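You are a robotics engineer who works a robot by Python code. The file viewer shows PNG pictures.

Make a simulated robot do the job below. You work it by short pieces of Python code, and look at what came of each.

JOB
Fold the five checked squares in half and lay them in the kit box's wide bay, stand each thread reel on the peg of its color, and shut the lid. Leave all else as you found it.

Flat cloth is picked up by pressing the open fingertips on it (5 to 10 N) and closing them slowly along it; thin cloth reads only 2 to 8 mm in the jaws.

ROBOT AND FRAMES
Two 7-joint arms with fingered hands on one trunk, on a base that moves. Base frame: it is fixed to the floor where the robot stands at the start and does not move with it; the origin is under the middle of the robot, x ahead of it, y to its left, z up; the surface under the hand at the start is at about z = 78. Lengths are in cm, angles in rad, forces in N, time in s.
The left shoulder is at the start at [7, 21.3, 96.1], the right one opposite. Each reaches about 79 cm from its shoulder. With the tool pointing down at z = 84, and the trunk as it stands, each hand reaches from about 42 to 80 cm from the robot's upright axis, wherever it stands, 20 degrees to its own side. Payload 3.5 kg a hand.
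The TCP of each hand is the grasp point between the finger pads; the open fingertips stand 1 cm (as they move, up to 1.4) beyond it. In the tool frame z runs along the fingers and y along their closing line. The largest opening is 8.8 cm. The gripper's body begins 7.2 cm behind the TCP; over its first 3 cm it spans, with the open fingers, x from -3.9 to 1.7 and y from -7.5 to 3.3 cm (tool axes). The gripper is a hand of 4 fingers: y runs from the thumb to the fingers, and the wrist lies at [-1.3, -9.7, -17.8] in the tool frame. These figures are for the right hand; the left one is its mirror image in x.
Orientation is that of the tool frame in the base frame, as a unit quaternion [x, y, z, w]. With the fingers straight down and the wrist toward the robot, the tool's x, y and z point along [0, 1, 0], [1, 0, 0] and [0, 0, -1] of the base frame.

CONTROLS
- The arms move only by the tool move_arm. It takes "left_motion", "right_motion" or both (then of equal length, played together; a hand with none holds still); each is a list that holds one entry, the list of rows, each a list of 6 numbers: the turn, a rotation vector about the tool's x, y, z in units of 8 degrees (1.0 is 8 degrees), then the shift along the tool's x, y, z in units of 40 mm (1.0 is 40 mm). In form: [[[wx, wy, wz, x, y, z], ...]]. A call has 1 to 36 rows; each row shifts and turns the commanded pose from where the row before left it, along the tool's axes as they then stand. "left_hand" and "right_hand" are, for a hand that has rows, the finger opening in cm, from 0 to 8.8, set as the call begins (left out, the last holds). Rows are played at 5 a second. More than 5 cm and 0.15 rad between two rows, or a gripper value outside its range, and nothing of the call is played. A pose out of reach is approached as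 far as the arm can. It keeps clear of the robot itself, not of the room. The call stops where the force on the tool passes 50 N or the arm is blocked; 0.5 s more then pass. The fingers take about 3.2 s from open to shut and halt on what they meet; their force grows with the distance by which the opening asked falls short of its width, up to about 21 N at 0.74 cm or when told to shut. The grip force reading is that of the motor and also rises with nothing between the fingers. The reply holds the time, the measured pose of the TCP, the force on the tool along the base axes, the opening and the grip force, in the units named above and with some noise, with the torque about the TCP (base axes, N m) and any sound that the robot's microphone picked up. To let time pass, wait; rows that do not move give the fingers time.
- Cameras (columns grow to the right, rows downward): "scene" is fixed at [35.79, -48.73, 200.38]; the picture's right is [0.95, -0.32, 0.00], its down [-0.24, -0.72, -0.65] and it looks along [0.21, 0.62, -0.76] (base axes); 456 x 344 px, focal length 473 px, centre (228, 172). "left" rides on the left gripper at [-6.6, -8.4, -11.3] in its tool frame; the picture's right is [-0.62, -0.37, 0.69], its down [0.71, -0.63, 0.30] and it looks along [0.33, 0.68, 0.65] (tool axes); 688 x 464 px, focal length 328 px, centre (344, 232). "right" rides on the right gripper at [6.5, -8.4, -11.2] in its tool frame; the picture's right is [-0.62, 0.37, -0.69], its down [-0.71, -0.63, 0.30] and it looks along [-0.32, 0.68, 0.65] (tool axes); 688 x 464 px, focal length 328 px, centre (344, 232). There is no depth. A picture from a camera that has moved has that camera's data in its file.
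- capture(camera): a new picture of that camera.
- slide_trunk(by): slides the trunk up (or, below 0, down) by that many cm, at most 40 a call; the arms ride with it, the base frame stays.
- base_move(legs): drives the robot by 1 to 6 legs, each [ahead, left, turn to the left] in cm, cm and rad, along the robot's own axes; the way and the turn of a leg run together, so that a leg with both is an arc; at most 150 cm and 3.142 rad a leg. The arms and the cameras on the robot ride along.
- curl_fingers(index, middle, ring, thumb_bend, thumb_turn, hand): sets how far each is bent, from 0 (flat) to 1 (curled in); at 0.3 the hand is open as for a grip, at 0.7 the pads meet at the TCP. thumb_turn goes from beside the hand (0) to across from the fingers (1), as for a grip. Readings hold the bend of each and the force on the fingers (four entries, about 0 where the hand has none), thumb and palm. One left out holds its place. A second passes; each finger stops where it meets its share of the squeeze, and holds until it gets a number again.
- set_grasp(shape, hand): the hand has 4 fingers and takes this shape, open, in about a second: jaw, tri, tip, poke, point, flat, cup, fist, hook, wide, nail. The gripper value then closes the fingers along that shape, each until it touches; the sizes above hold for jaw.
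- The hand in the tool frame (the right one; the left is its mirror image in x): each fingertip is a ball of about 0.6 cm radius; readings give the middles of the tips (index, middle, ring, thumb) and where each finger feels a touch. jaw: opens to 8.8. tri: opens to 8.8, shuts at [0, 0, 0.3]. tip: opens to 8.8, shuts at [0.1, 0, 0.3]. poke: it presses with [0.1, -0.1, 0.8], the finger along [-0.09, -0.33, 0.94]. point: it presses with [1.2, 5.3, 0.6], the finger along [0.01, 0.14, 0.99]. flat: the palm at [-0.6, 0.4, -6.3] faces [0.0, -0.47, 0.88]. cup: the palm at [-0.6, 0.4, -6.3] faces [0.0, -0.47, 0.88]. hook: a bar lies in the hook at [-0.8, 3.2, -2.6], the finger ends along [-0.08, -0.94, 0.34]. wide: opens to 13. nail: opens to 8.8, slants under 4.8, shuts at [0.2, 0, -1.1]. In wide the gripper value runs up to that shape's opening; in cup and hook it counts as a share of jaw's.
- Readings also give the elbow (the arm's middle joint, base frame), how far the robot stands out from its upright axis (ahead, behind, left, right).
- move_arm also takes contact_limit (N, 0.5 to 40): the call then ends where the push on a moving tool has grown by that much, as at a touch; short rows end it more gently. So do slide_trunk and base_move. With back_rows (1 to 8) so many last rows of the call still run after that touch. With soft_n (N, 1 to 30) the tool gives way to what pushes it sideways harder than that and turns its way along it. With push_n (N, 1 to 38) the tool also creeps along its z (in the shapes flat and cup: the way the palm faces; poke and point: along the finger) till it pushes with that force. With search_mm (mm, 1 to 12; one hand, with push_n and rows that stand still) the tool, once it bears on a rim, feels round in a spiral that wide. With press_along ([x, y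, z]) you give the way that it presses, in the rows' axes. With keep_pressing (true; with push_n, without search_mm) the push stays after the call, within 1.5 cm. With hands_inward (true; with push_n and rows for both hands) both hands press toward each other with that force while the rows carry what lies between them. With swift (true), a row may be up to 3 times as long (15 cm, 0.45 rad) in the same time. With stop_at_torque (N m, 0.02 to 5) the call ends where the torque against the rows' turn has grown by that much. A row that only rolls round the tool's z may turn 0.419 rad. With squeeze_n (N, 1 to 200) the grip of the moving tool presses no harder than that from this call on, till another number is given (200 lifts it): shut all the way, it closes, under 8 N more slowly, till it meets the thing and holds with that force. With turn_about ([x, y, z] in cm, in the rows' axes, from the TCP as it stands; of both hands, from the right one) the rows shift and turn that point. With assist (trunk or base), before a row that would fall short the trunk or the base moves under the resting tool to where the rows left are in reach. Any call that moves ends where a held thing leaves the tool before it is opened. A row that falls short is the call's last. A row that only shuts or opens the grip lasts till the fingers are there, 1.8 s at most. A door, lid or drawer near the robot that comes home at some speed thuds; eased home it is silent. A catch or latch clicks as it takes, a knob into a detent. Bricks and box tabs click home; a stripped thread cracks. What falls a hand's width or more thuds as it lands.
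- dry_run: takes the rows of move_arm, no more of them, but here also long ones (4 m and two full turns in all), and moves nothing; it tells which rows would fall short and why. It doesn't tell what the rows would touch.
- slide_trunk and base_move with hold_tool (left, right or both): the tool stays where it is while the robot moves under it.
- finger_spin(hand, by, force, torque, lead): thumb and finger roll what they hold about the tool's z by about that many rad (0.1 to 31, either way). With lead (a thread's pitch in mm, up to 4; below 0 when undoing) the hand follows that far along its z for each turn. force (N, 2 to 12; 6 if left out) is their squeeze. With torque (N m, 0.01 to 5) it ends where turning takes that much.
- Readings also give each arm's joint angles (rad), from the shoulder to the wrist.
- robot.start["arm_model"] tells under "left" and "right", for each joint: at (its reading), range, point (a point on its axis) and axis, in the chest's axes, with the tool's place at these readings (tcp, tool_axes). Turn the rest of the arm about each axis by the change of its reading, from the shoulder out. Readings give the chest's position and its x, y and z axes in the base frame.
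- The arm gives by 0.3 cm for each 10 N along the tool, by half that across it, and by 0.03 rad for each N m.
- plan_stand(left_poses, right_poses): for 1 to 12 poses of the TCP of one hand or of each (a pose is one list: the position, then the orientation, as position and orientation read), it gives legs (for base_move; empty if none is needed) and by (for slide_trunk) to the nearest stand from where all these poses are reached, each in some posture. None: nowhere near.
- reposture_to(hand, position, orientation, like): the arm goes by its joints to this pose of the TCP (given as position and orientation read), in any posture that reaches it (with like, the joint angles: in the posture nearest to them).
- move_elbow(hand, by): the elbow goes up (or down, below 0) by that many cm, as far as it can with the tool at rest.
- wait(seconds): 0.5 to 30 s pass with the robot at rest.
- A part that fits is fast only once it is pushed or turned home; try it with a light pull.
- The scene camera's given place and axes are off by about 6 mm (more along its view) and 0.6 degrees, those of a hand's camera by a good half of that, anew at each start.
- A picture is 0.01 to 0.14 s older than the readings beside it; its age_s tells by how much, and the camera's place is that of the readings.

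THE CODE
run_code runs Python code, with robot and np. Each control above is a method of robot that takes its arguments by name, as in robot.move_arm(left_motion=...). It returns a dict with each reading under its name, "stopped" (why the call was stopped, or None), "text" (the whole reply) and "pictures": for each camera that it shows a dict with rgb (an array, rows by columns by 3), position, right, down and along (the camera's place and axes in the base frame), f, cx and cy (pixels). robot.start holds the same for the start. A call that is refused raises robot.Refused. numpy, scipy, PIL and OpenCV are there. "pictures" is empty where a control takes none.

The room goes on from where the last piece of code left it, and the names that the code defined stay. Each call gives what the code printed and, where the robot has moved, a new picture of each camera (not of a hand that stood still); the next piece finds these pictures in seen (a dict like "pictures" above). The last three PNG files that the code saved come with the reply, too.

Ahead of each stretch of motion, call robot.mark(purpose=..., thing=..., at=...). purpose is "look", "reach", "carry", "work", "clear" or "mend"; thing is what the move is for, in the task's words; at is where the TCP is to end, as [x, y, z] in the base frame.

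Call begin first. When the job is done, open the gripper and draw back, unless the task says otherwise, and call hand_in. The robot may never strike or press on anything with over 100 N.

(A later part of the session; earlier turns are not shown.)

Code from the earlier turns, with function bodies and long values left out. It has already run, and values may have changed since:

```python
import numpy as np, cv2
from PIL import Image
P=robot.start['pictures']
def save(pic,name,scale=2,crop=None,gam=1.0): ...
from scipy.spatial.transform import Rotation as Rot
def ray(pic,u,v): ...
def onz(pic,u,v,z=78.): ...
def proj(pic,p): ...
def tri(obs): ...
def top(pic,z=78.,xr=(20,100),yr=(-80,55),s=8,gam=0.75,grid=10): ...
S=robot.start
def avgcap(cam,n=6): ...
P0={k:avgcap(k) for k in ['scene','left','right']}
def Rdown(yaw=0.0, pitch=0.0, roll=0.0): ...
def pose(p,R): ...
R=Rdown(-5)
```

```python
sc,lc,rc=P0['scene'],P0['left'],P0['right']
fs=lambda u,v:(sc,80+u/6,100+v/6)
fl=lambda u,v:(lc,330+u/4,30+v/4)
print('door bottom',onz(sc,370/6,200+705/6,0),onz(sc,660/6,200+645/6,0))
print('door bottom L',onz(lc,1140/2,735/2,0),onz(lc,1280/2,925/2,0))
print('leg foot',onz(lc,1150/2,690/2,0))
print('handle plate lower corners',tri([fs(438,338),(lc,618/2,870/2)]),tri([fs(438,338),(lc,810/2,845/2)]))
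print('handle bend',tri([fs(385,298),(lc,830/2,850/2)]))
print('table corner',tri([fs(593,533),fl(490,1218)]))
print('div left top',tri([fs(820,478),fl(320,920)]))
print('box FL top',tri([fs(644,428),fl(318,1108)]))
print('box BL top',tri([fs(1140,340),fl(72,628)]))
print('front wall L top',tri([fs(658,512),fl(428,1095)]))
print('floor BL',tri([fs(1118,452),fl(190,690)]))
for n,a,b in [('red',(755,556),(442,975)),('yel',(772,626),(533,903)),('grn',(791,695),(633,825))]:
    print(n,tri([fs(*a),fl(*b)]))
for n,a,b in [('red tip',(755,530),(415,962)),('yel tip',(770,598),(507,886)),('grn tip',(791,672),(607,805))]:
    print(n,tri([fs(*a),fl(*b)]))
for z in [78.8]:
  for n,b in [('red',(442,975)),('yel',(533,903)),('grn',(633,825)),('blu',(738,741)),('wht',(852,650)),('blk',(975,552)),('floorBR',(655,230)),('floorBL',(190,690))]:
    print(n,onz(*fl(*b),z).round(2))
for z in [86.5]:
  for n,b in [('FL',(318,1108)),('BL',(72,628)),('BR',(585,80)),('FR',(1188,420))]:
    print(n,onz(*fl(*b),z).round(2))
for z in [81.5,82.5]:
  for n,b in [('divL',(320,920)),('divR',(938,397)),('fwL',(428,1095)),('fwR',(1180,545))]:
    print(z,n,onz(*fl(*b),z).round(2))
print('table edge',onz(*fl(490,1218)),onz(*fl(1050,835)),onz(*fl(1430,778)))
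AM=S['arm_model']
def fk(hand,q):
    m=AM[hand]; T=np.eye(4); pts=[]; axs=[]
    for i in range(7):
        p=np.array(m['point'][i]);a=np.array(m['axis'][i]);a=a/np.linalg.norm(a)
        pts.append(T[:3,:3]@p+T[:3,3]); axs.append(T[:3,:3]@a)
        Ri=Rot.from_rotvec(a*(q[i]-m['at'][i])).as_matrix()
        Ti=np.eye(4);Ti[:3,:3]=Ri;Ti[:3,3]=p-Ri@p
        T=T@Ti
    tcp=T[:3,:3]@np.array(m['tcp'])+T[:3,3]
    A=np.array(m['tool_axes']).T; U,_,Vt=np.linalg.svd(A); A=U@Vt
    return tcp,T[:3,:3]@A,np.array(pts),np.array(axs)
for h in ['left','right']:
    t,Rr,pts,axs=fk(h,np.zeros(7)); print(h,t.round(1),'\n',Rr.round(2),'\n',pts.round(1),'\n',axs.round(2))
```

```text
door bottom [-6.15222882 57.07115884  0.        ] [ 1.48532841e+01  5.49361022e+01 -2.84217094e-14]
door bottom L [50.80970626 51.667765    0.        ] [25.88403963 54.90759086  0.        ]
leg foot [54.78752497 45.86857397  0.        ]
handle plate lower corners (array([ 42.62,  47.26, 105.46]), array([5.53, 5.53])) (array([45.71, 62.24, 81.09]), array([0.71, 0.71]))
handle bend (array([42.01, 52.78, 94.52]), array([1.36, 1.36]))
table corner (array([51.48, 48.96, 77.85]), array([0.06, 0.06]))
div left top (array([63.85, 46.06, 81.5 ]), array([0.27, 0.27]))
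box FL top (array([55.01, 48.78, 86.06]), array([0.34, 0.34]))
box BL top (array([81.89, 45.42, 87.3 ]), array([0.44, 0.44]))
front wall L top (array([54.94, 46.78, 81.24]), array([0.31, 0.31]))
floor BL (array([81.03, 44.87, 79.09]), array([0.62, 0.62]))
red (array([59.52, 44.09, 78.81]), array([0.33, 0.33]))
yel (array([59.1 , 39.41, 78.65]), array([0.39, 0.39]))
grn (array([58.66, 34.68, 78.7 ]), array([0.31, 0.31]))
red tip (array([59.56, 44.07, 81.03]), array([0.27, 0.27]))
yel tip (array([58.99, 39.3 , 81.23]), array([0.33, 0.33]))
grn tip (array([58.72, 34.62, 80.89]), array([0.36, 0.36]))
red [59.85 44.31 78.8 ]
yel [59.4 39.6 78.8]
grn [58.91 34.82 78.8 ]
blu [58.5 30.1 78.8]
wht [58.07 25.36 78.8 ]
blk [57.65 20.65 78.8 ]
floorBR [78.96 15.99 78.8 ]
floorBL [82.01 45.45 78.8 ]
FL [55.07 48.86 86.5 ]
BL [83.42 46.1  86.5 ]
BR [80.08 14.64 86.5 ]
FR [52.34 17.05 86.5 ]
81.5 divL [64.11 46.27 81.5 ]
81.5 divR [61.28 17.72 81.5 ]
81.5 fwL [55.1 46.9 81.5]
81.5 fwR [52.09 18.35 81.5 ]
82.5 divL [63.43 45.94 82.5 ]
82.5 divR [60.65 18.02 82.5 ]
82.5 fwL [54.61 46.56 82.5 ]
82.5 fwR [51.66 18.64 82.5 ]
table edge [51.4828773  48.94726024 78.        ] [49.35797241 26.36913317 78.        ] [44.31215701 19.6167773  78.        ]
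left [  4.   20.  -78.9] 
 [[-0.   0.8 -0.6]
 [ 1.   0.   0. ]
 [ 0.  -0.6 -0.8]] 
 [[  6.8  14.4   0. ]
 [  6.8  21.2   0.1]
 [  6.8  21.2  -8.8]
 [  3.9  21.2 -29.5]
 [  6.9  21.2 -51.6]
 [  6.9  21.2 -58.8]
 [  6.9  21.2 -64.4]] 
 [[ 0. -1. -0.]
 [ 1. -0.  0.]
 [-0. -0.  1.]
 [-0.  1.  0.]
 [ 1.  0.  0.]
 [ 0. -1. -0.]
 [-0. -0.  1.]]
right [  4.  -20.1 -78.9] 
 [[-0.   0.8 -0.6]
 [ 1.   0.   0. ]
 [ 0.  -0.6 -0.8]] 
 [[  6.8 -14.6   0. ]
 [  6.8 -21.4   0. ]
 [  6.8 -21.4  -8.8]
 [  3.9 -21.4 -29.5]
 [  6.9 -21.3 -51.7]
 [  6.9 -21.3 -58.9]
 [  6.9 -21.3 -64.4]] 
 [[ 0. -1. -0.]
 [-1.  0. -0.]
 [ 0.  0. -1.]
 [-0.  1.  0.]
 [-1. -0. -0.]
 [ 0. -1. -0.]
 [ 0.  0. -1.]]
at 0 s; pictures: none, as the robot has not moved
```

```python
from scipy.spatial.transform import Slerp
from scipy.optimize import least_squares
ST={'r':S}
def upd(r):
    if 'left_position' in r: ST['r']=r
    return r
def cur(h):
    r=ST['r']; return np.array(r[h+'_position'],float),Rot.from_quat(r[h+'_orientation']).as_matrix()
def show(r=None,keys=('position','ft_force','width','grip_force','finger forces','elbow'),hands=('left','right')):
    r=r or ST['r']
    print('t',r['clock'],'stopped:',r['stopped'],'| base',r['robot x, y, heading'],'chest z',r['chest position'][2],'out',r['stands out'])
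    for h in hands: print(' ',h,{k:r.get(h+'_'+k) for k in keys})
    known=('left_','right_','clock','trunk travel','robot x','stands out','chest')
    ex=[l for l in r['text'].split('\n') if not l.startswith(known)]
    if ex: print('  >>',ex)
def torows(p0,R0,poses):
    rows=[];p,R=p0,R0
    for p1,R1 in poses:
        w=Rot.from_matrix(R.T@R1).as_rotvec()/np.radians(8); t=R.T@(p1-p)/4.
        rows.append([float(x) for x in list(w)+list(t)]); p,R=p1,R1
    return rows
def dense(wps,m=60,rnd=0.35):
    # waypoints -> dense path with rounded corners, index parameter shared by both hands
    n=len(wps)-1; s=np.linspace(0,n,n*m+1)
    Pp=np.array([w[0] for w in wps],float); R0=wps[0][1]
    Q=np.array([Rot.from_matrix(w[1]).as_quat() for w in wps])
    for i in range(1,len(Q)):
        if Q[i]@Q[i-1]<0: Q[i]=-Q[i]
    X=np.hstack([Pp,Q]); D=np.stack([np.interp(s,np.arange(n+1),X[:,j]) for j in range(7)],1)
    k=int(rnd*m)
    if k>0 and n>1:
        for i in range(1,n):
            a,b,c=D[i*m-k].copy(),X[i],D[i*m+k].copy(); t=np.linspace(0,1,2*k+1)[:,None]
            D[i*m-k:i*m+k+1]=(1-t)**2*a+2*t*(1-t)*b+t**2*c
    D[:,3:]/=np.linalg.norm(D[:,3:],axis=1)[:,None]
    return D
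def plan(L=None,R=None,v=3.6,w=0.11,rnd=0.35,nmin=2,start=None,ramp=2.5):
    H={h:x for h,x in (('left',L),('right',R)) if x is not None}
    st={h:(start[h] if start and h in start else cur(h)) for h in H}
    D={h:dense([st[h]]+[(np.array(a,float),b) for a,b in H[h]],rnd=rnd) for h in H}
    c=None
    for h in H:
        dp=np.linalg.norm(np.diff(D[h][:,:3],axis=0),axis=1)/v
        da=(Rot.from_quat(D[h][:-1,3:]).inv()*Rot.from_quat(D[h][1:,3:])).magnitude()/w
        x=np.maximum(dp,da); c=x if c is None else np.maximum(c,x)
    C=np.r_[0,np.cumsum(c+1e-9)]; T=C[-1]
    n=max(nmin,int(np.ceil(T+ramp*min(1,T/3)*0.8)))
    t=np.arange(n)+0.5; sp=np.minimum(1,np.minimum(t,n-t)/ramp) if ramp>0 else np.ones(n)
    u=np.cumsum(sp)/sp.sum()*T
    out={}
    for h in H:
        X=np.stack([np.interp(u,C,D[h][:,j]) for j in range(7)],1)
        out[h]=torows(*st[h],[(x[:3],Rot.from_quat(x[3:]).as_matrix()) for x in X])
    return out
def args(rows): return {h+'_motion':[r] for h,r in rows.items()}
def dry(rows): 
    r=robot.dry_run(**args(rows)); print('dry',len(next(iter(rows.values()))),r['text']); return r
def play(rows,quiet=False,**kw):
    n=len(next(iter(rows.values())))
    for i in range(0,n,36):
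        r=upd(robot.move_arm(**args({h:x[i:i+36] for h,x in rows.items()}),**kw))
        if r['stopped']: break
    if not quiet: show(r)
    return r
def go(L=None,R=None,v=3.6,w=0.11,rnd=0.35,nmin=2,ramp=2.5,quiet=False,**kw):
    return play(plan(L,R,v,w,rnd,nmin,ramp=ramp),quiet=quiet,**kw)
CAM={'left':(np.array([-6.6,-8.4,-11.3]),),'right':(np.array([6.5,-8.4,-11.2]),)}
for h in ['left','right']:
    p,Rr=cur(h); pic=P[h]
    CAM[h]=(Rr.T@(pic['position']-p),Rr.T@pic['right'],Rr.T@pic['down'],Rr.T@pic['along'])
def vcam(h,p,R):
    c=CAM[h]; return dict(position=np.array(p)+R@c[0],right=R@c[1],down=R@c[2],along=R@c[3],f=327.7,cx=344.,cy=232.)
def ik(h,p,R,base=(0,0,0),cz=96.1,q0=None,wq=0.5):
    c,s=np.cos(base[2]),np.sin(base[2]); B=np.array([[c,-s,0],[s,c,0],[0,0,1]]); o=np.array([base[0]+0.4,base[1],cz])
    pl=B.T@(np.array(p)-o); Rl=B.T@R
    q0=np.array(q0 if q0 is not None else [0.5,0.2,0,1.0,0,-0.7,0])
    rg=np.array(AM[h]['range'])
    def f(q):
        t,Rr,_,_=fk(h,q); return np.r_[(t-pl)*3,60*Rot.from_matrix(Rr.T@Rl).as_rotvec(),wq*(q-q0)]
    r=least_squares(f,np.clip(q0,rg[:,0]+.01,rg[:,1]-.01),bounds=(rg[:,0],rg[:,1]))
    t,Rr,pts,_=fk(h,r.x)
    return r.x,np.linalg.norm(t-pl),pts@B.T+o
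# handle on scene ray
for y in [46,47.5,49]:
    for uv in [(385,298),(148,345)]:
        o,d=ray(*fs(*uv)); print(y,(o+d*(y-o[1])/d[1]).round(1))
print('chest front',onz(sc,420/6,200+850/6,90),onz(sc,315/6,200+670/6,100))
for h,p,Rr in [('left',[42,22,114],Rdown(-50,-10)),('right',[46,-22,114],Rdown(-55,-15))]:
    v=vcam(h,p,Rr); print(h,v['position'].round(1),v['along'].round(2))
    for q in [(33,0,0),(26,0,20),(10,20,20),(29,-1,78),(25,-60,78),(0,-60,0),(10,-40,0),(30,-70,0),(45,-55,78)]: print('  ',q,proj(v,q).round(0))
dry(plan(L=[([42,22,114],Rdown(-50,-10))],R=[([46,-22,114],Rdown(-55,-15))]))
```

```text
46 [ 42.6  46.  102.7]
46 [ 31.5  46.  103.3]
47.5 [ 42.7  47.5 101.2]
47.5 [ 31.4  47.5 101.7]
49 [42.8 49.  99.6]
49 [ 31.4  49.  100.2]
chest front [13.94184804  2.88269667 90.        ] [ 12.97808659   6.30679987 100.        ]
left [ 32.9  22.6 126.5] [ 0.61 -0.22 -0.76]
   (33, 0, 0) [599. 238.]
   (26, 0, 20) [632. 221.]
   (10, 20, 20) [750. 304.]
   (29, -1, 78) [622. 114.]
   (25, -60, 78) [ 595. -240.]
   (0, -60, 0) [713.  22.]
   (10, -40, 0) [678.  96.]
   (30, -70, 0) [581.  42.]
   (45, -55, 78) [ 465. -116.]
right [ 48.4 -14.  126.9] [ 0.01 -0.59 -0.81]
   (33, 0, 0) [ 62. 350.]
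   (26, 0, 20) [ 58. 392.]
   (10, 20, 20) [-58. 515.]
   (29, -1, 78) [-14. 516.]
   (25, -60, 78) [409. 342.]
   (0, -60, 0) [276. 376.]
   (10, -40, 0) [220. 372.]
   (30, -70, 0) [284. 295.]
   (45, -55, 78) [370. 249.]
dry 12 left hand would fall short: row 2, 3, 4, 5 (row 2: joint 1, 5 at its end (1 is at the shoulder); short by 1.1 cm and 0.052 rad; another posture of the arm reaches the last pose; with assist the robot looks for a place from which the rows are in reach)
left fingertips at the last pose, as now bent (base frame): [[44.6, 17.9, 113.0], [45.7, 18.7, 112.9], [46.8, 19.6, 113.2], [38.7, 25.7, 114.8]]
right fingertips at the last pose, as now bent (base frame): [[48.9, -25.7, 112.6], [47.8, -26.5, 112.4], [46.7, -27.4, 112.7], [43.1, -18.1, 115.2]]
at 0 s; pictures: scene
```

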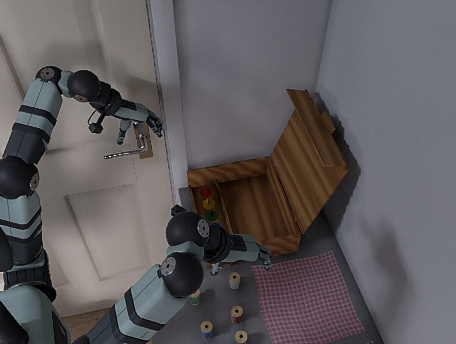

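```python
robot.mark(purpose='reach',thing='pink checked square',at=[41.3,38.1,129.7])
r=upd(robot.slide_trunk(by=14)); show(r)
pl=plan(L=[([44,22,110],Rdown(-45,-8))],R=[([56,-8,110],Rdown(-5))])
dry(pl)
```

```text
t 2.2 stopped: None | base [-0.14, 0.27, -0.0] chest z 110.07 out [59.0, 26.0, 48.0, 27.0]
  left {'position': [41.38, 38.12, 129.68], 'ft_force': [0.2, 0.0, 0.0], 'width': 8.77, 'grip_force': 0.0, 'finger forces': [0.0, 0.0, 0.0, 0.1, 0.1, 0.0], 'elbow': [13.49, 25.09, 138.79]}
  right {'position': [52.65, -4.64, 131.56], 'ft_force': [-0.3, -0.2, 0.0], 'width': 8.77, 'grip_force': 0.0, 'finger forces': [0.0, 0.0, 0.0, 0.0, 0.0, 0.1], 'elbow': [22.79, -16.01, 134.59]}
dry 10 every row is in reach
left fingertips at the last pose, as now bent (base frame): [[46.9, 18.1, 109.2], [47.9, 19.1, 109.1], [49.0, 20.0, 109.4], [40.3, 25.4, 110.7]]
right fingertips at the last pose, as now bent (base frame): [[60.8, -8.1, 110.0], [60.8, -9.5, 109.9], [60.6, -10.9, 110.1], [50.9, -7.7, 110.0]]
at 2 s; pictures: scene, right, left
```

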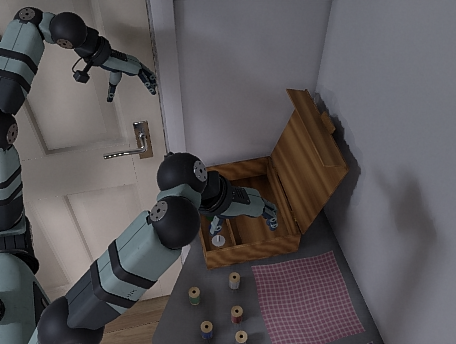

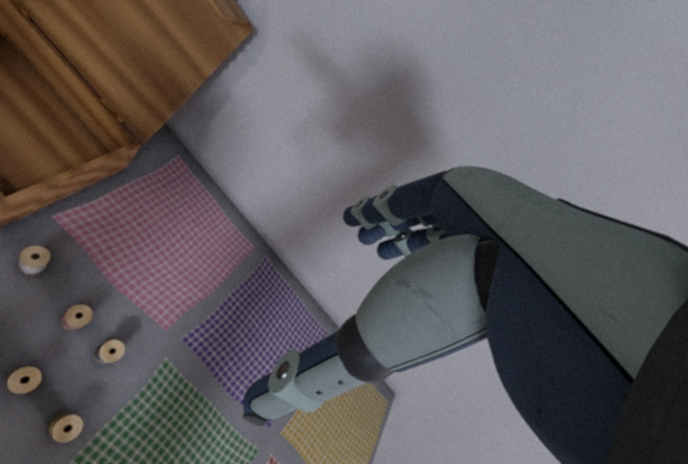

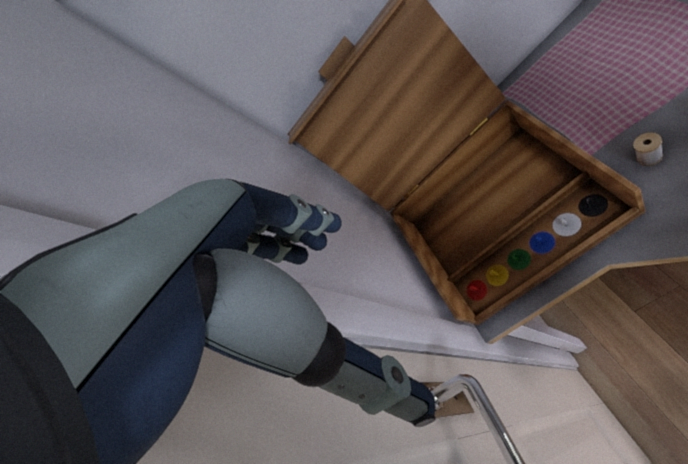

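```python
P1={k:avgcap(k,4) for k in ['scene','left','right']}
robot.mark(purpose='look',thing='room for the base at the table',at=[44,22,110])
r=play(pl,left_hand=6.5,right_hand=6.5)
P2={k:avgcap(k,4) for k in ['scene','left','right']}
print(r['left_joint angles'],r['right_joint angles'],r['left_orientation'],Rot.from_matrix(Rdown(-45,-8)).as_quat(),r['left_fingertips'],r['right_fingertips'])
save(P2['left'],'l.png',2,gam=0.7)
Image.fromarray(top(P2['left'],s=10,xr=(10,95),yr=(-50,55))).save('lt.png')
```

```text
t 7.5 stopped: None | base [-0.14, 0.27, -0.0] chest z 110.04 out [62.0, 26.0, 36.0, 31.0]
  left {'position': [43.82, 21.94, 110.16], 'ft_force': [-0.1, 0.1, 0.1], 'width': 6.46, 'grip_force': 0.0, 'finger forces': [0.1, 0.0, 0.0, 0.0, 0.0, 0.0], 'elbow': [17.39, 16.59, 137.41]}
  right {'position': [55.84, -8.1, 110.19], 'ft_force': [-0.1, 0.1, -0.1], 'width': 6.59, 'grip_force': 0.2, 'finger forces': [0.1, 0.1, 0.1, 0.0, 0.0, 0.0], 'elbow': [24.8, -24.29, 133.61]}
  >> ["left joints allow a turn about the tool's z of: [0.873, -0.175]", "right joints allow a turn about the tool's z of: [0.698, -2.269]"]
[2.855, -0.222, -0.691, 1.854, -1.187, -0.621, -0.403] [2.553, 0.18, 0.925, 1.527, 1.051, -0.337, -0.171] [0.922, 0.382, -0.024, -0.063] [ 0.92162901  0.38175123 -0.02669465 -0.06444658] [[-0.42, 3.81, 0.27], [0.9, 3.86, 0.36], [2.29, 3.93, -0.03], [0.0, -3.86, 0.22]] [[0.48, 3.8, 0.38], [-0.84, 3.8, 0.29], [-2.35, 3.92, 0.01], [-0.02, -3.88, 0.29]]
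at 7 s; pictures: scene, right, left, l.png, lt.png
```

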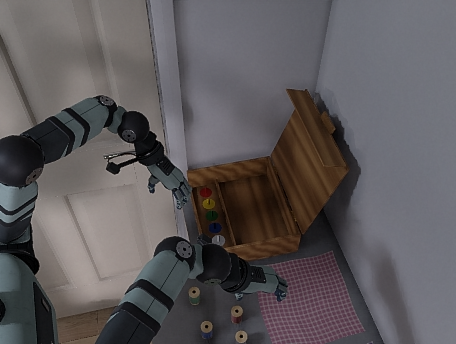

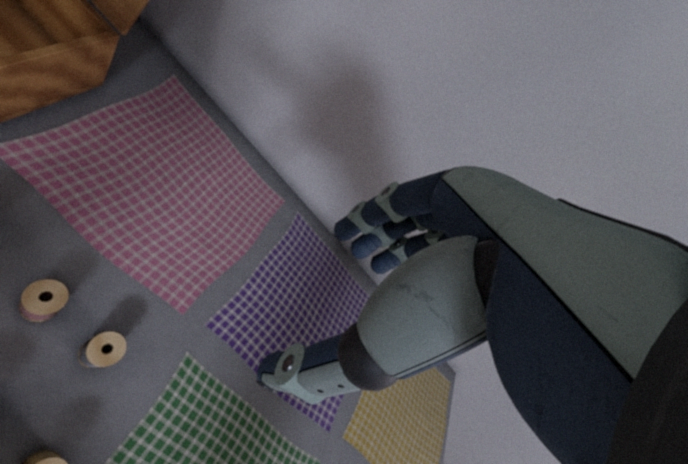

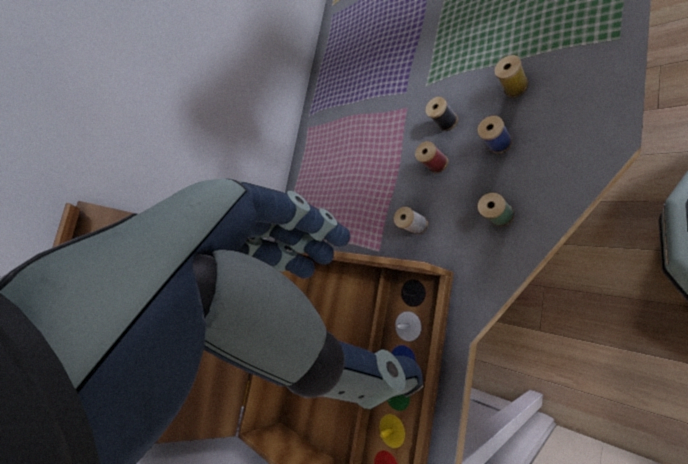

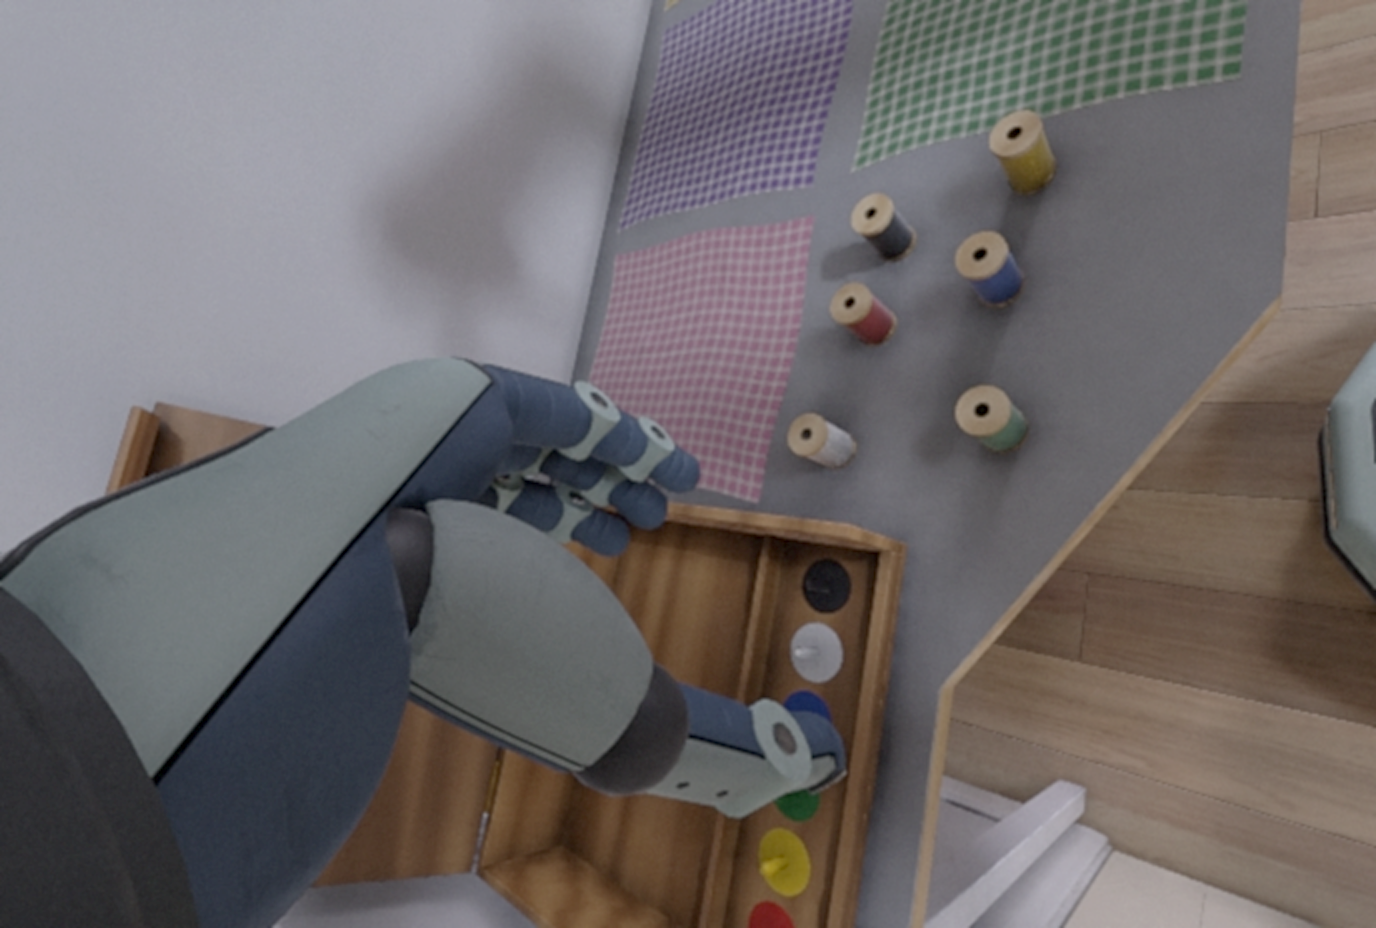

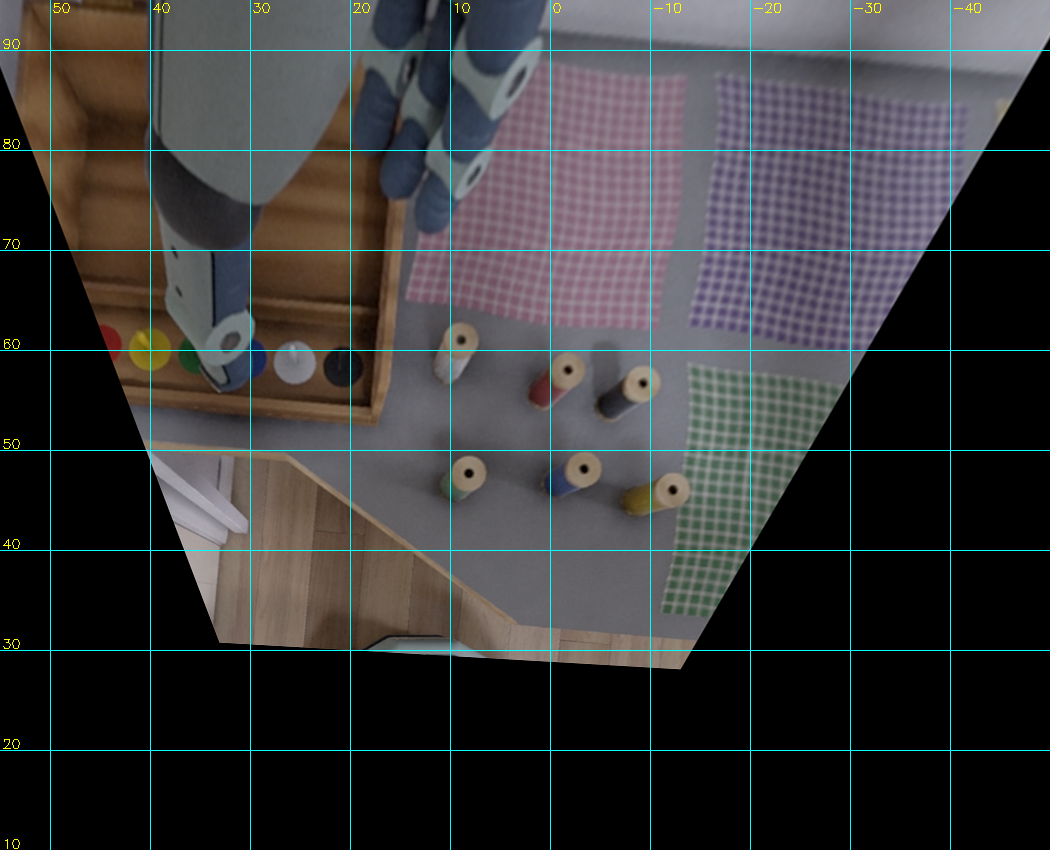

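```python
YB=-5.3
cb,sb=np.cos(np.radians(YB)),np.sin(np.radians(YB))
BC=np.array([71.6,31.4])
def bx(u,v,z): return np.array([BC[0]+cb*u-sb*v,BC[1]+sb*u+cb*v,z])
Lp=[([76.25,9.8,79],Rdown(-5.7)),([74,10,100],Rdown(-5.7,10)),(bx(6.5,9,99),Rdown(YB,22)),(bx(7,9,88),Rdown(YB,22)),(bx(-2.5,9,81),Rdown(YB,22))]
Rp=[([74.45,-8.1,79],Rdown(-5.7)),([72,-8,100],Rdown(-5.7,10)),(bx(6.5,-9,99),Rdown(YB,22)),(bx(7,-9,88),Rdown(YB,22)),(bx(-2.5,-9,81),Rdown(YB,22))]
print(robot.plan_stand(left_poses=[pose(*x) for x in Lp],right_poses=[pose(*x) for x in Rp])['text'])
for base in [(12,10,0),(12,11,0.07),(13,12,0.0),(12,8,0.12)]:
    print(base)
    for h,W in (('left',Lp),('right',Rp)):
        q0=[2.2,0,0,1.2,0,-0.6,0]
        for p,Rr in W:
            q,e,pts=ik(h,p,Rr,base,110,q0)
            print('  ',h[0],q.round(2),round(e,2),'reach',np.linalg.norm(pts[5]-pts[1]).round(1),'elb',pts[3].round(0),'j5',pts[4].round(0))
save(P2['scene'],'s.png',5,crop=(0,130,260,344),gam=0.6)
```

```text
legs: [[22.5, 15.0, 0.0]]
by: 0.0
(12, 10, 0)
   l [ 1.89 -0.38  0.14  1.11  0.19 -0.13  0.22] 0.0 reach 53.0 elb [ 46.  20. 116.] j5 [ 62.  13. 102.]
   l [ 2.51 -0.33  0.29  1.52  0.18 -0.15  0.27] 0.0 reach 46.7 elb [ 38.  21. 131.] j5 [ 56.  13. 120.]
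   l [ 2.41  0.26 -0.15  1.56 -0.28  0.15 -0.33] 0.0 reach 45.7 elb [ 40.  39. 129.] j5 [ 58.  43. 116.]
   l [ 2.13  0.28 -0.13  1.49 -0.34  0.34 -0.36] 0.0 reach 47.1 elb [ 45.  40. 123.] j5 [ 59.  44. 106.]
   l [ 2.07  0.38 -0.21  1.8  -0.58  0.65 -0.65] 0.0 reach 40.7 elb [ 44.  43. 121.] j5 [ 52.  46. 100.]
   r [ 2.02 -0.07  0.04  1.47  0.11  0.09  0.15] 0.0 reach 47.5 elb [ 47.  -9. 120.] j5 [ 61.  -8. 103.]
   r [ 2.62 -0.09  0.06  1.82  0.11  0.01  0.17] 0.0 reach 40.7 elb [ 36.  -9. 134.] j5 [ 54.  -7. 121.]
   r [ 1.84 -0.4   1.37  0.67  1.14  0.54 -0.47] 0.03 reach 54.0 elb [ 44.   3. 116.] j5 [ 58.  21. 118.]
   r [ 1.6  -0.4   1.26  0.66  0.95  0.67 -0.5 ] 0.02 reach 55.1 elb [ 45.   3. 110.] j5 [ 59.  20. 107.]
   r [ 1.54 -0.4   1.17  1.04  1.21  0.86 -0.01] 0.01 reach 50.5 elb [ 45.   3. 108.] j5 [ 51.  23. 101.]
(12, 11, 0.07)
   l [ 1.81 -0.4   0.32  0.94  0.35 -0.19  0.03] 0.0 reach 54.8 elb [ 45.  22. 114.] j5 [ 61.  13. 102.]
   l [ 2.48 -0.4   0.35  1.4   0.2  -0.2   0.26] 0.0 reach 48.6 elb [ 37.  21. 130.] j5 [ 55.  13. 120.]
   l [ 2.36  0.18 -0.07  1.5  -0.25  0.13 -0.28] 0.0 reach 46.9 elb [ 40.  40. 129.] j5 [ 58.  43. 116.]
   l [ 2.09  0.18 -0.06  1.42 -0.3   0.32 -0.31] 0.0 reach 48.2 elb [ 44.  40. 122.] j5 [ 59.  44. 106.]
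   l [ 2.05  0.26 -0.14  1.76 -0.51  0.65 -0.56] 0.0 reach 41.6 elb [ 44.  43. 121.] j5 [ 52.  46. 100.]
   r [ 2.05  0.02 -0.01  1.56  0.09  0.14  0.13] 0.0 reach 46.0 elb [ 48.  -8. 121.] j5 [ 61.  -8. 103.]
   r [ 2.66 -0.03 -0.03  1.89  0.09  0.04  0.14] 0.0 reach 39.1 elb [ 37.  -8. 135.] j5 [ 54.  -7. 121.]
   r [ 2.12 -0.4   0.77  1.01  0.98  0.08  0.09] 0.0 reach 51.9 elb [ 43.   5. 122.] j5 [ 56.  23. 116.]
   r [ 1.82 -0.4   0.77  0.91  0.97  0.32  0.04] 0.01 reach 53.0 elb [ 46.   5. 115.] j5 [ 57.  22. 106.]
   r [ 1.7  -0.4   0.92  1.2   1.23  0.64  0.32] 0.0 reach 48.5 elb [ 46.   6. 112.] j5 [ 50.  24. 100.]
(13, 12, 0.0)
   l [ 1.9  -0.4   0.21  1.12  0.27 -0.13  0.2 ] 0.0 reach 52.9 elb [ 47.  21. 116.] j5 [ 62.  13. 102.]
   l [ 2.53 -0.37  0.33  1.52  0.21 -0.16  0.3 ] 0.0 reach 46.6 elb [ 38.  22. 131.] j5 [ 56.  13. 120.]
   l [ 2.45  0.23 -0.13  1.64 -0.25  0.2  -0.3 ] 0.0 reach 44.3 elb [ 41.  40. 130.] j5 [ 58.  43. 117.]
   l [ 2.16  0.24 -0.12  1.56 -0.31  0.4  -0.34] 0.0 reach 45.7 elb [ 46.  40. 124.] j5 [ 60.  44. 107.]
   l [ 2.08  0.33 -0.2   1.87 -0.56  0.71 -0.63] 0.0 reach 39.3 elb [ 46.  43. 121.] j5 [ 52.  46. 100.]
   r [ 2.04 -0.03  0.02  1.53  0.08  0.13  0.12] 0.0 reach 46.5 elb [ 48.  -8. 121.] j5 [ 61.  -8. 103.]
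   r [ 2.65 -0.05  0.02  1.87  0.08  0.03  0.13] 0.0 reach 39.6 elb [ 37.  -8. 135.] j5 [ 54.  -7. 121.]
   r [ 2.07 -0.4   0.94  0.97  1.05  0.19 -0.04] 0.01 reach 52.0 elb [ 44.   4. 121.] j5 [ 56.  22. 117.]
   r [ 1.77 -0.4   0.94  0.88  0.99  0.44 -0.1 ] 0.01 reach 53.1 elb [ 46.   4. 114.] j5 [ 58.  22. 107.]
   r [ 1.64 -0.4   1.03  1.19  1.25  0.75  0.22] 0.01 reach 48.5 elb [ 46.   4. 110.] j5 [ 51.  24. 101.]
(12, 8, 0.12)
   l [ 1.81 -0.4   0.29  0.94  0.29 -0.19  0.02] 0.0 reach 54.9 elb [ 45.  21. 114.] j5 [ 61.  13. 102.]
   l [ 2.48 -0.39  0.33  1.41  0.15 -0.19  0.23] 0.0 reach 48.6 elb [ 37.  20. 130.] j5 [ 56.  13. 120.]
   l [ 2.31  0.2  -0.05  1.4  -0.29  0.07 -0.31] 0.0 reach 48.6 elb [ 39.  38. 127.] j5 [ 58.  43. 116.]
   l [ 2.04  0.19 -0.05  1.32 -0.33  0.25 -0.34] 0.0 reach 49.9 elb [ 43.  39. 121.] j5 [ 59.  43. 106.]
   l [ 2.02  0.29 -0.13  1.67 -0.53  0.56 -0.6 ] 0.0 reach 43.4 elb [ 42.  42. 120.] j5 [ 51.  46. 100.]
   r [ 2.07  0.   -0.01  1.6   0.13  0.16  0.2 ] 0.0 reach 45.2 elb [ 49.  -9. 122.] j5 [ 61.  -8. 103.]
   r [ 2.68 -0.06 -0.01  1.93  0.13  0.05  0.21] 0.0 reach 38.3 elb [ 37.  -9. 135.] j5 [ 54.  -7. 121.]
   r [ 2.04 -0.4   0.86  0.88  1.09  0.14 -0.02] 0.01 reach 52.7 elb [ 44.   4. 120.] j5 [ 56.  23. 116.]
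   r [ 1.75 -0.4   0.87  0.78  1.03  0.38 -0.06] 0.01 reach 53.8 elb [ 46.   4. 113.] j5 [ 58.  22. 107.]
   r [ 1.63 -0.4   1.    1.09  1.27  0.69  0.24] 0.01 reach 49.6 elb [ 46.   4. 110.] j5 [ 50.  24. 101.]
at 7 s; pictures: scene, s.png
```

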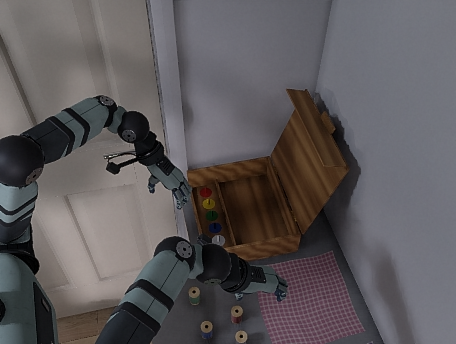

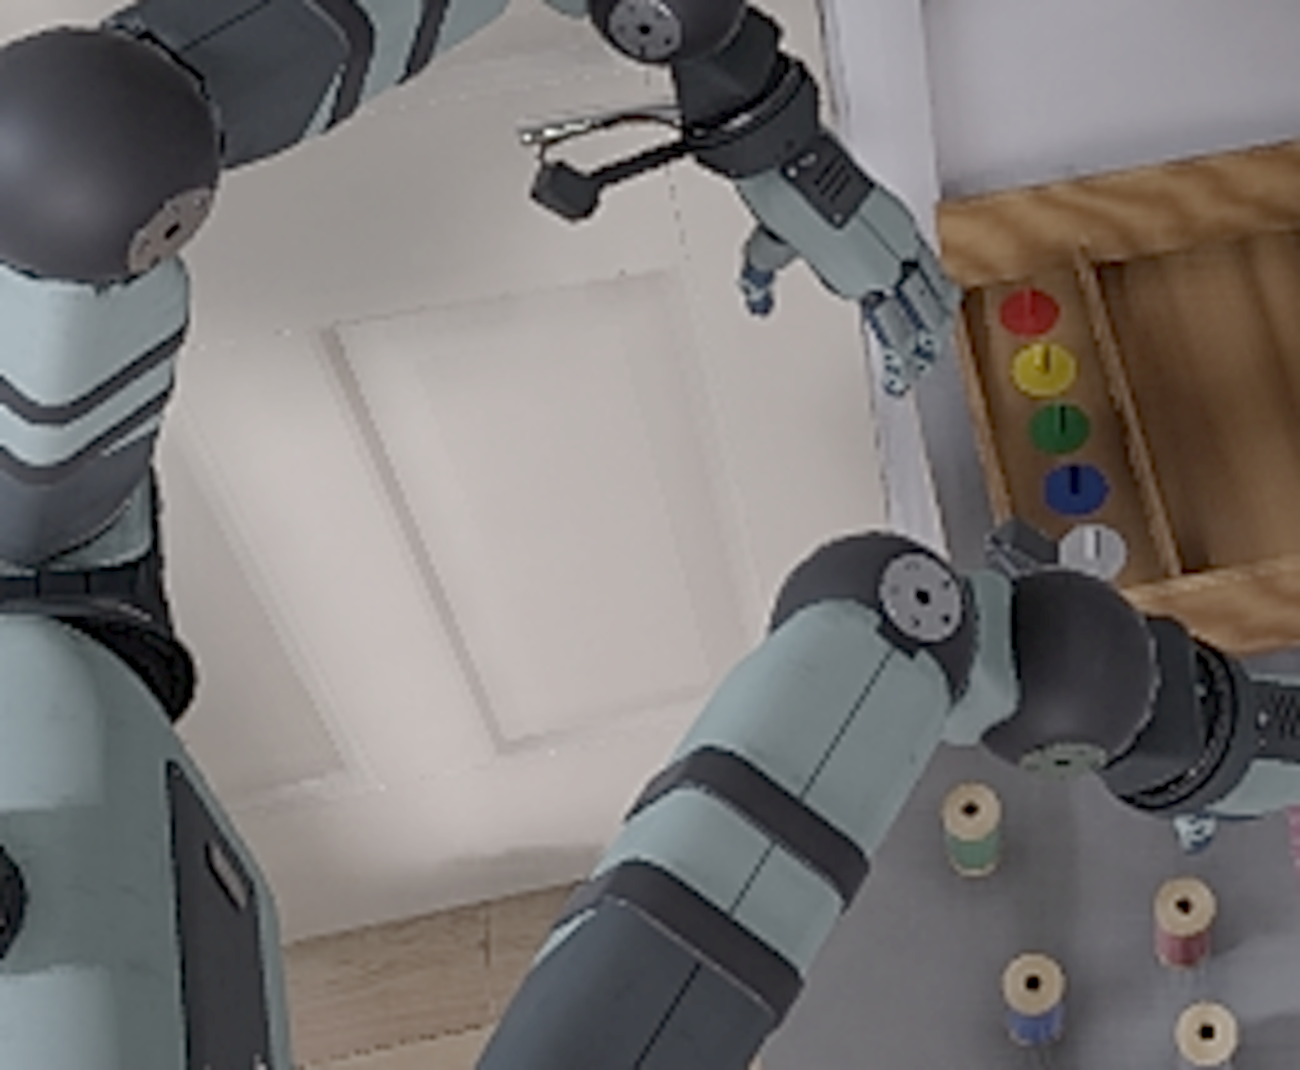

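```python
def vline(obs):
    A=[];b=[]
    for pic,u,v in obs:
        o,d=ray(pic,u,v); n=np.array([-d[1],d[0]]);n/=np.linalg.norm(n);A.append(n);b.append(n@o[:2])
    return np.linalg.lstsq(np.array(A),np.array(b),rcond=None)[0].round(1)
def tobx(p): 
    d=np.array(p[:2])-BC; return np.array([cb*d[0]+sb*d[1],-sb*d[0]+cb*d[1]]).round(1)
for n,a,b in [('arch near edge',(480/3,250/3),(700/2,668/2)),('arch near edge b',(472/3,250/3),(700/2,690/2)),('arch far edge',(541/3,250/3),(200/2,447/2)),('room corner',(955/3,230/3),(300/2,122/2))]:
    p=vline([(sc,*a),(lc,*b)]);print(n,p,tobx(p))
print('handle',tri([(P1['scene'],141,150),(P1['left'],466,381)]))
Lp=[(bx(6.5,9.3,99),Rdown(YB+15,20)),(bx(7,9.3,88),Rdown(YB+15,20)),(bx(-2.5,9.3,81.5),Rdown(YB+15,20)),(bx(-6,9.3,86),Rdown(YB+15,20))]
Rp=[(bx(6.5,-9.3,99),Rdown(YB+15,20)),(bx(7,-9.3,88),Rdown(YB+15,20)),(bx(-2.5,-9.3,81.5),Rdown(YB+15,20)),(bx(-6,-9.3,86),Rdown(YB+15,20))]
for base in [(12,10,0),(10,10,0.0),(11,13,0.05)]:
    print(base)
    for h,W in (('left',Lp),('right',Rp)):
        q0=[2.2,0,0,1.2,0,-0.6,0]
        for p,Rr in W:
            q,e,pts=ik(h,p,Rr,base,110,q0)
            print('  ',h[0],q.round(2),round(e,2),'reach',np.linalg.norm(pts[5]-pts[1]).round(1),'elb',pts[3].round(0),'v elb,j5,j6',[tobx(pts[i])[1] for i in (3,4,5)])
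for d in [20,19,18,17]:
    print(d,end=' '); dry(plan(L=[([58,d/2,100],Rdown(0))],R=[([58,-d/2,100],Rdown(0))]))
```

```text
arch near edge [50.3 50.8] [-23.   17.3]
arch near edge b [49.8 52. ] [-23.6  18.5]
arch far edge [55.4 49.2] [-17.8  16.2]
room corner [96.1 47.9] [22.9 18.7]
handle (array([ 42.19,  46.84, 102.36]), array([0.54, 0.54]))
(12, 10, 0)
   l [ 2.42  0.11 -0.12  1.6   0.    0.17 -0.  ] 0.0 reach 45.3 elb [ 41.  35. 130.] v elb,j5,j6 [np.float64(0.6), np.float64(5.2), np.float64(6.6)]
   l [ 2.15  0.13 -0.1   1.53 -0.    0.38  0.01] 0.0 reach 46.5 elb [ 45.  35. 124.] v elb,j5,j6 [np.float64(1.5), np.float64(5.5), np.float64(6.6)]
   l [ 2.12  0.18 -0.16  1.87 -0.11  0.75 -0.08] 0.0 reach 39.6 elb [ 45.  37. 123.] v elb,j5,j6 [np.float64(3.1), np.float64(6.5), np.float64(6.6)]
   l [ 2.31  0.2  -0.22  2.07 -0.16  0.77 -0.16] 0.0 reach 35.0 elb [ 42.  38. 127.] v elb,j5,j6 [np.float64(3.5), np.float64(6.9), np.float64(6.6)]
   r [ 2.21 -0.4   0.63  1.11  0.59 -0.01  0.02] 0.0 reach 52.2 elb [ 42.   2. 124.] v elb,j5,j6 [np.float64(-32.3), np.float64(-16.0), np.float64(-14.5)]
   r [ 1.91 -0.4   0.64  1.02  0.6   0.22 -0.07] 0.0 reach 53.3 elb [ 45.   2. 117.] v elb,j5,j6 [np.float64(-32.0), np.float64(-15.9), np.float64(-14.5)]
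   r [ 1.86 -0.4   0.77  1.36  0.81  0.56  0.11] 0.0 reach 48.0 elb [ 45.   2. 116.] v elb,j5,j6 [np.float64(-31.7), np.float64(-14.8), np.float64(-14.5)]
   r [ 2.02 -0.4   0.88  1.54  0.95  0.53  0.27] 0.0 reach 44.5 elb [ 44.   2. 120.] v elb,j5,j6 [np.float64(-31.7), np.float64(-14.4), np.float64(-14.5)]
(10, 10, 0.0)
   l [ 2.37  0.11 -0.11  1.49  0.01  0.12  0.  ] 0.0 reach 47.3 elb [ 40.  35. 129.] v elb,j5,j6 [np.float64(0.5), np.float64(5.2), np.float64(6.6)]
   l [ 2.1   0.13 -0.08  1.42  0.01  0.31  0.02] 0.0 reach 48.5 elb [ 44.  35. 122.] v elb,j5,j6 [np.float64(1.3), np.float64(5.4), np.float64(6.6)]
   l [ 2.09  0.18 -0.14  1.79 -0.08  0.69 -0.05] 0.0 reach 41.4 elb [ 44.  37. 122.] v elb,j5,j6 [np.float64(2.8), np.float64(6.3), np.float64(6.6)]
   l [ 2.28  0.19 -0.19  1.99 -0.13  0.71 -0.12] 0.0 reach 36.8 elb [ 41.  37. 127.] v elb,j5,j6 [np.float64(3.0), np.float64(6.6), np.float64(6.6)]
   r [ 2.13 -0.4   0.64  0.97  0.6  -0.04 -0.08] 0.0 reach 53.9 elb [ 41.   2. 122.] v elb,j5,j6 [np.float64(-32.4), np.float64(-16.1), np.float64(-14.5)]
   r [ 1.83 -0.4   0.65  0.87  0.59  0.17 -0.18] 0.0 reach 54.9 elb [ 43.   2. 115.] v elb,j5,j6 [np.float64(-32.1), np.float64(-16.1), np.float64(-14.5)]
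   r [ 1.84 -0.4   0.74  1.28  0.75  0.51  0.05] 0.0 reach 49.5 elb [ 43.   2. 115.] v elb,j5,j6 [np.float64(-32.0), np.float64(-15.2), np.float64(-14.5)]
   r [ 2.01 -0.4   0.84  1.48  0.88  0.5   0.21] 0.0 reach 45.9 elb [ 42.   2. 120.] v elb,j5,j6 [np.float64(-31.9), np.float64(-14.7), np.float64(-14.5)]
(11, 13, 0.05)
   l [ 2.37  0.01 -0.03  1.51  0.06  0.13  0.07] 0.0 reach 46.9 elb [ 40.  36. 129.] v elb,j5,j6 [np.float64(1.6), np.float64(5.1), np.float64(6.6)]
   l [ 2.1   0.02 -0.02  1.44  0.08  0.32  0.09] 0.0 reach 48.1 elb [ 44.  36. 123.] v elb,j5,j6 [np.float64(2.4), np.float64(5.2), np.float64(6.6)]
   l [ 2.09  0.06 -0.04  1.81  0.05  0.71  0.06] 0.0 reach 40.9 elb [ 44.  38. 122.] v elb,j5,j6 [np.float64(3.7), np.float64(5.8), np.float64(6.6)]
   l [ 2.28  0.07 -0.08  2.02  0.01  0.73  0.03] 0.0 reach 36.2 elb [ 41.  38. 127.] v elb,j5,j6 [np.float64(3.6), np.float64(6.0), np.float64(6.6)]
   r [ 2.32 -0.4   0.37  1.28  0.36 -0.01  0.22] 0.0 reach 50.4 elb [ 40.   6. 126.] v elb,j5,j6 [np.float64(-28.7), np.float64(-16.1), np.float64(-14.5)]
   r [ 2.03 -0.4   0.36  1.2   0.42  0.19  0.17] 0.0 reach 51.5 elb [ 44.   6. 120.] v elb,j5,j6 [np.float64(-28.2), np.float64(-15.6), np.float64(-14.5)]
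   r [ 1.98 -0.4   0.57  1.51  0.69  0.52  0.3 ] 0.0 reach 45.9 elb [ 44.   6. 118.] v elb,j5,j6 [np.float64(-27.7), np.float64(-14.3), np.float64(-14.5)]
   r [ 2.16 -0.4   0.69  1.69  0.8   0.5   0.43] 0.0 reach 42.2 elb [ 42.   6. 123.] v elb,j5,j6 [np.float64(-27.7), np.float64(-14.0), np.float64(-14.5)]
20 dry 10 every row is in reach
left fingertips at the last pose, as now bent (base frame): [[61.7, 9.5, 99.6], [61.8, 10.9, 99.6], [61.9, 12.3, 99.9], [54.0, 10.0, 99.7]]
right fingertips at the last pose, as now bent (base frame): [[61.8, -9.5, 99.6], [61.9, -10.9, 99.6], [61.9, -12.3, 99.9], [54.1, -10.0, 99.7]]
19 dry 10 every row is in reach
left fingertips at the last pose, as now bent (base frame): [[61.8, 9.0, 99.6], [61.9, 10.4, 99.6], [61.9, 11.8, 99.9], [54.1, 9.5, 99.7]]
right fingertips at the last pose, as now bent (base frame): [[61.8, -9.1, 99.6], [61.9, -10.5, 99.6], [61.9, -11.9, 99.9], [54.1, -9.6, 99.7]]
18 dry 10 every row is in reach
left fingertips at the last pose, as now bent (base frame): [[61.8, 8.4, 99.5], [61.9, 9.8, 99.6], [61.9, 11.2, 99.9], [54.1, 9.0, 99.7]]
right fingertips at the last pose, as now bent (base frame): [[61.8, -8.5, 99.6], [61.9, -9.9, 99.6], [61.9, -11.3, 99.9], [54.1, -9.0, 99.6]]
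17 dry 10 every row is in reach
left fingertips at the last pose, as now bent (base frame): [[61.7, 8.0, 99.6], [61.9, 9.4, 99.6], [61.9, 10.8, 99.9], [54.1, 8.5, 99.7]]
right fingertips at the last pose, as now bent (base frame): [[61.8, -8.1, 99.6], [61.9, -9.5, 99.6], [61.9, -10.9, 99.9], [54.1, -8.6, 99.6]]
at 7 s; pictures: scene
```

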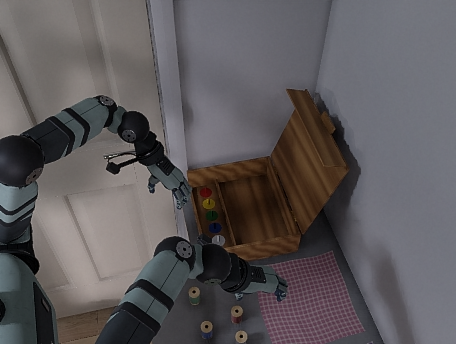

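```python
robot.mark(purpose='reach',thing='pink checked square',at=[76.3,10.1,83])
r=upd(robot.base_move(legs=[[12.1,9.2,0]])); show(r)
def ends(c,yaw,d=18.6):
    t=np.array([-np.sin(np.radians(yaw)),np.cos(np.radians(yaw))]); c=np.array(c,float)
    return c+t*d/2,c-t*d/2
a,b=ends((75.35,0.83),-5.7)
Rg=Rdown(-5.7)
pl=plan(L=[([*(a+[-4,2]),96],Rg),([*a,84],Rg)],R=[([*(b+[-2,0]),96],Rg),([*b,84],Rg)])
d_=dry(pl)
```

```text
t 9.5 stopped: None | base [11.95, 8.92, 0.002] chest z 110.06 out [62.0, 26.0, 36.0, 31.0]
  left {'position': [55.95, 31.1, 110.13], 'ft_force': [-0.4, 0.3, -0.2], 'width': 6.46, 'grip_force': 0.0, 'finger forces': [0.0, 0.1, 0.0, 0.1, 0.1, 0.0], 'elbow': [29.48, 25.71, 137.38]}
  right {'position': [67.99, 1.02, 110.17], 'ft_force': [-0.4, -0.1, 0.1], 'width': 6.59, 'grip_force': 0.0, 'finger forces': [0.1, 0.0, 0.0, 0.1, 0.0, 0.0], 'elbow': [37.01, -15.19, 133.61]}
dry 14 every row is in reach
left fingertips at the last pose, as now bent (base frame): [[80.0, 9.1, 83.7], [80.3, 10.5, 83.7], [80.4, 11.9, 84.0], [72.4, 10.4, 83.8]]
right fingertips at the last pose, as now bent (base frame): [[78.3, -8.3, 83.7], [78.3, -9.7, 83.7], [78.2, -11.1, 84.0], [70.6, -8.0, 83.7]]
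at 9 s; pictures: scene, right, left
```

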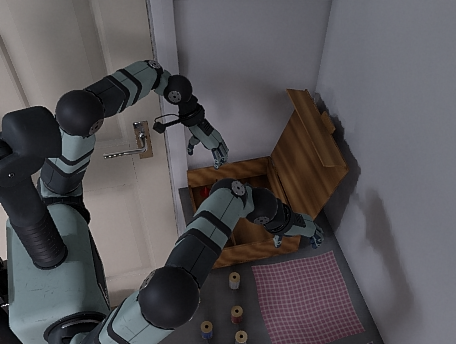

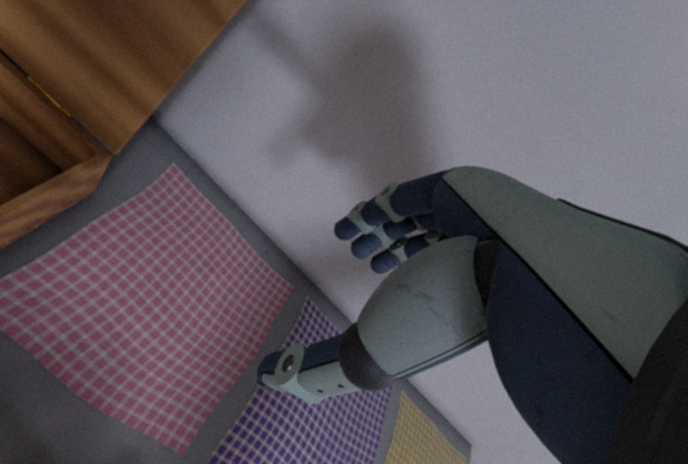

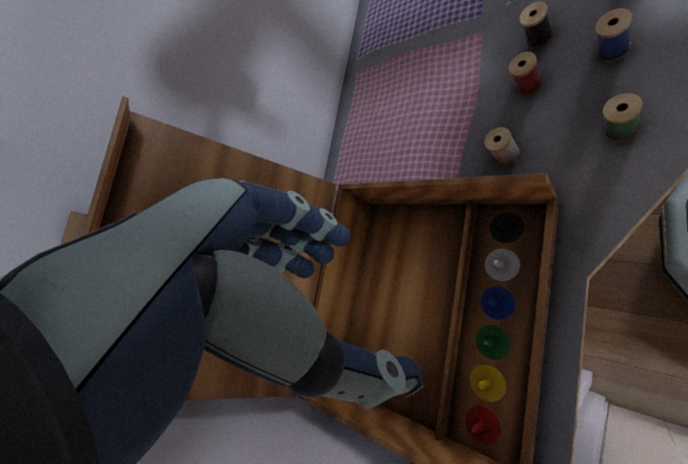

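```python
P3={k:avgcap(k,4) for k in ['scene','left','right']}
a1=top(P3['left'],z=78.8,s=20,xr=(48,92),yr=(-15,52),grid=5,gam=0.6)
Image.fromarray(a1).save('lt.png')
Image.fromarray(top(P3['right'],z=78.2,s=20,xr=(56,94),yr=(-42,22),grid=5,gam=0.6)).save('rt.png')
save(P3['left'],'l.png',4,crop=(290,140,600,464),gam=0.6)
```

```text
at 9 s; pictures: lt.png, rt.png, l.png
```

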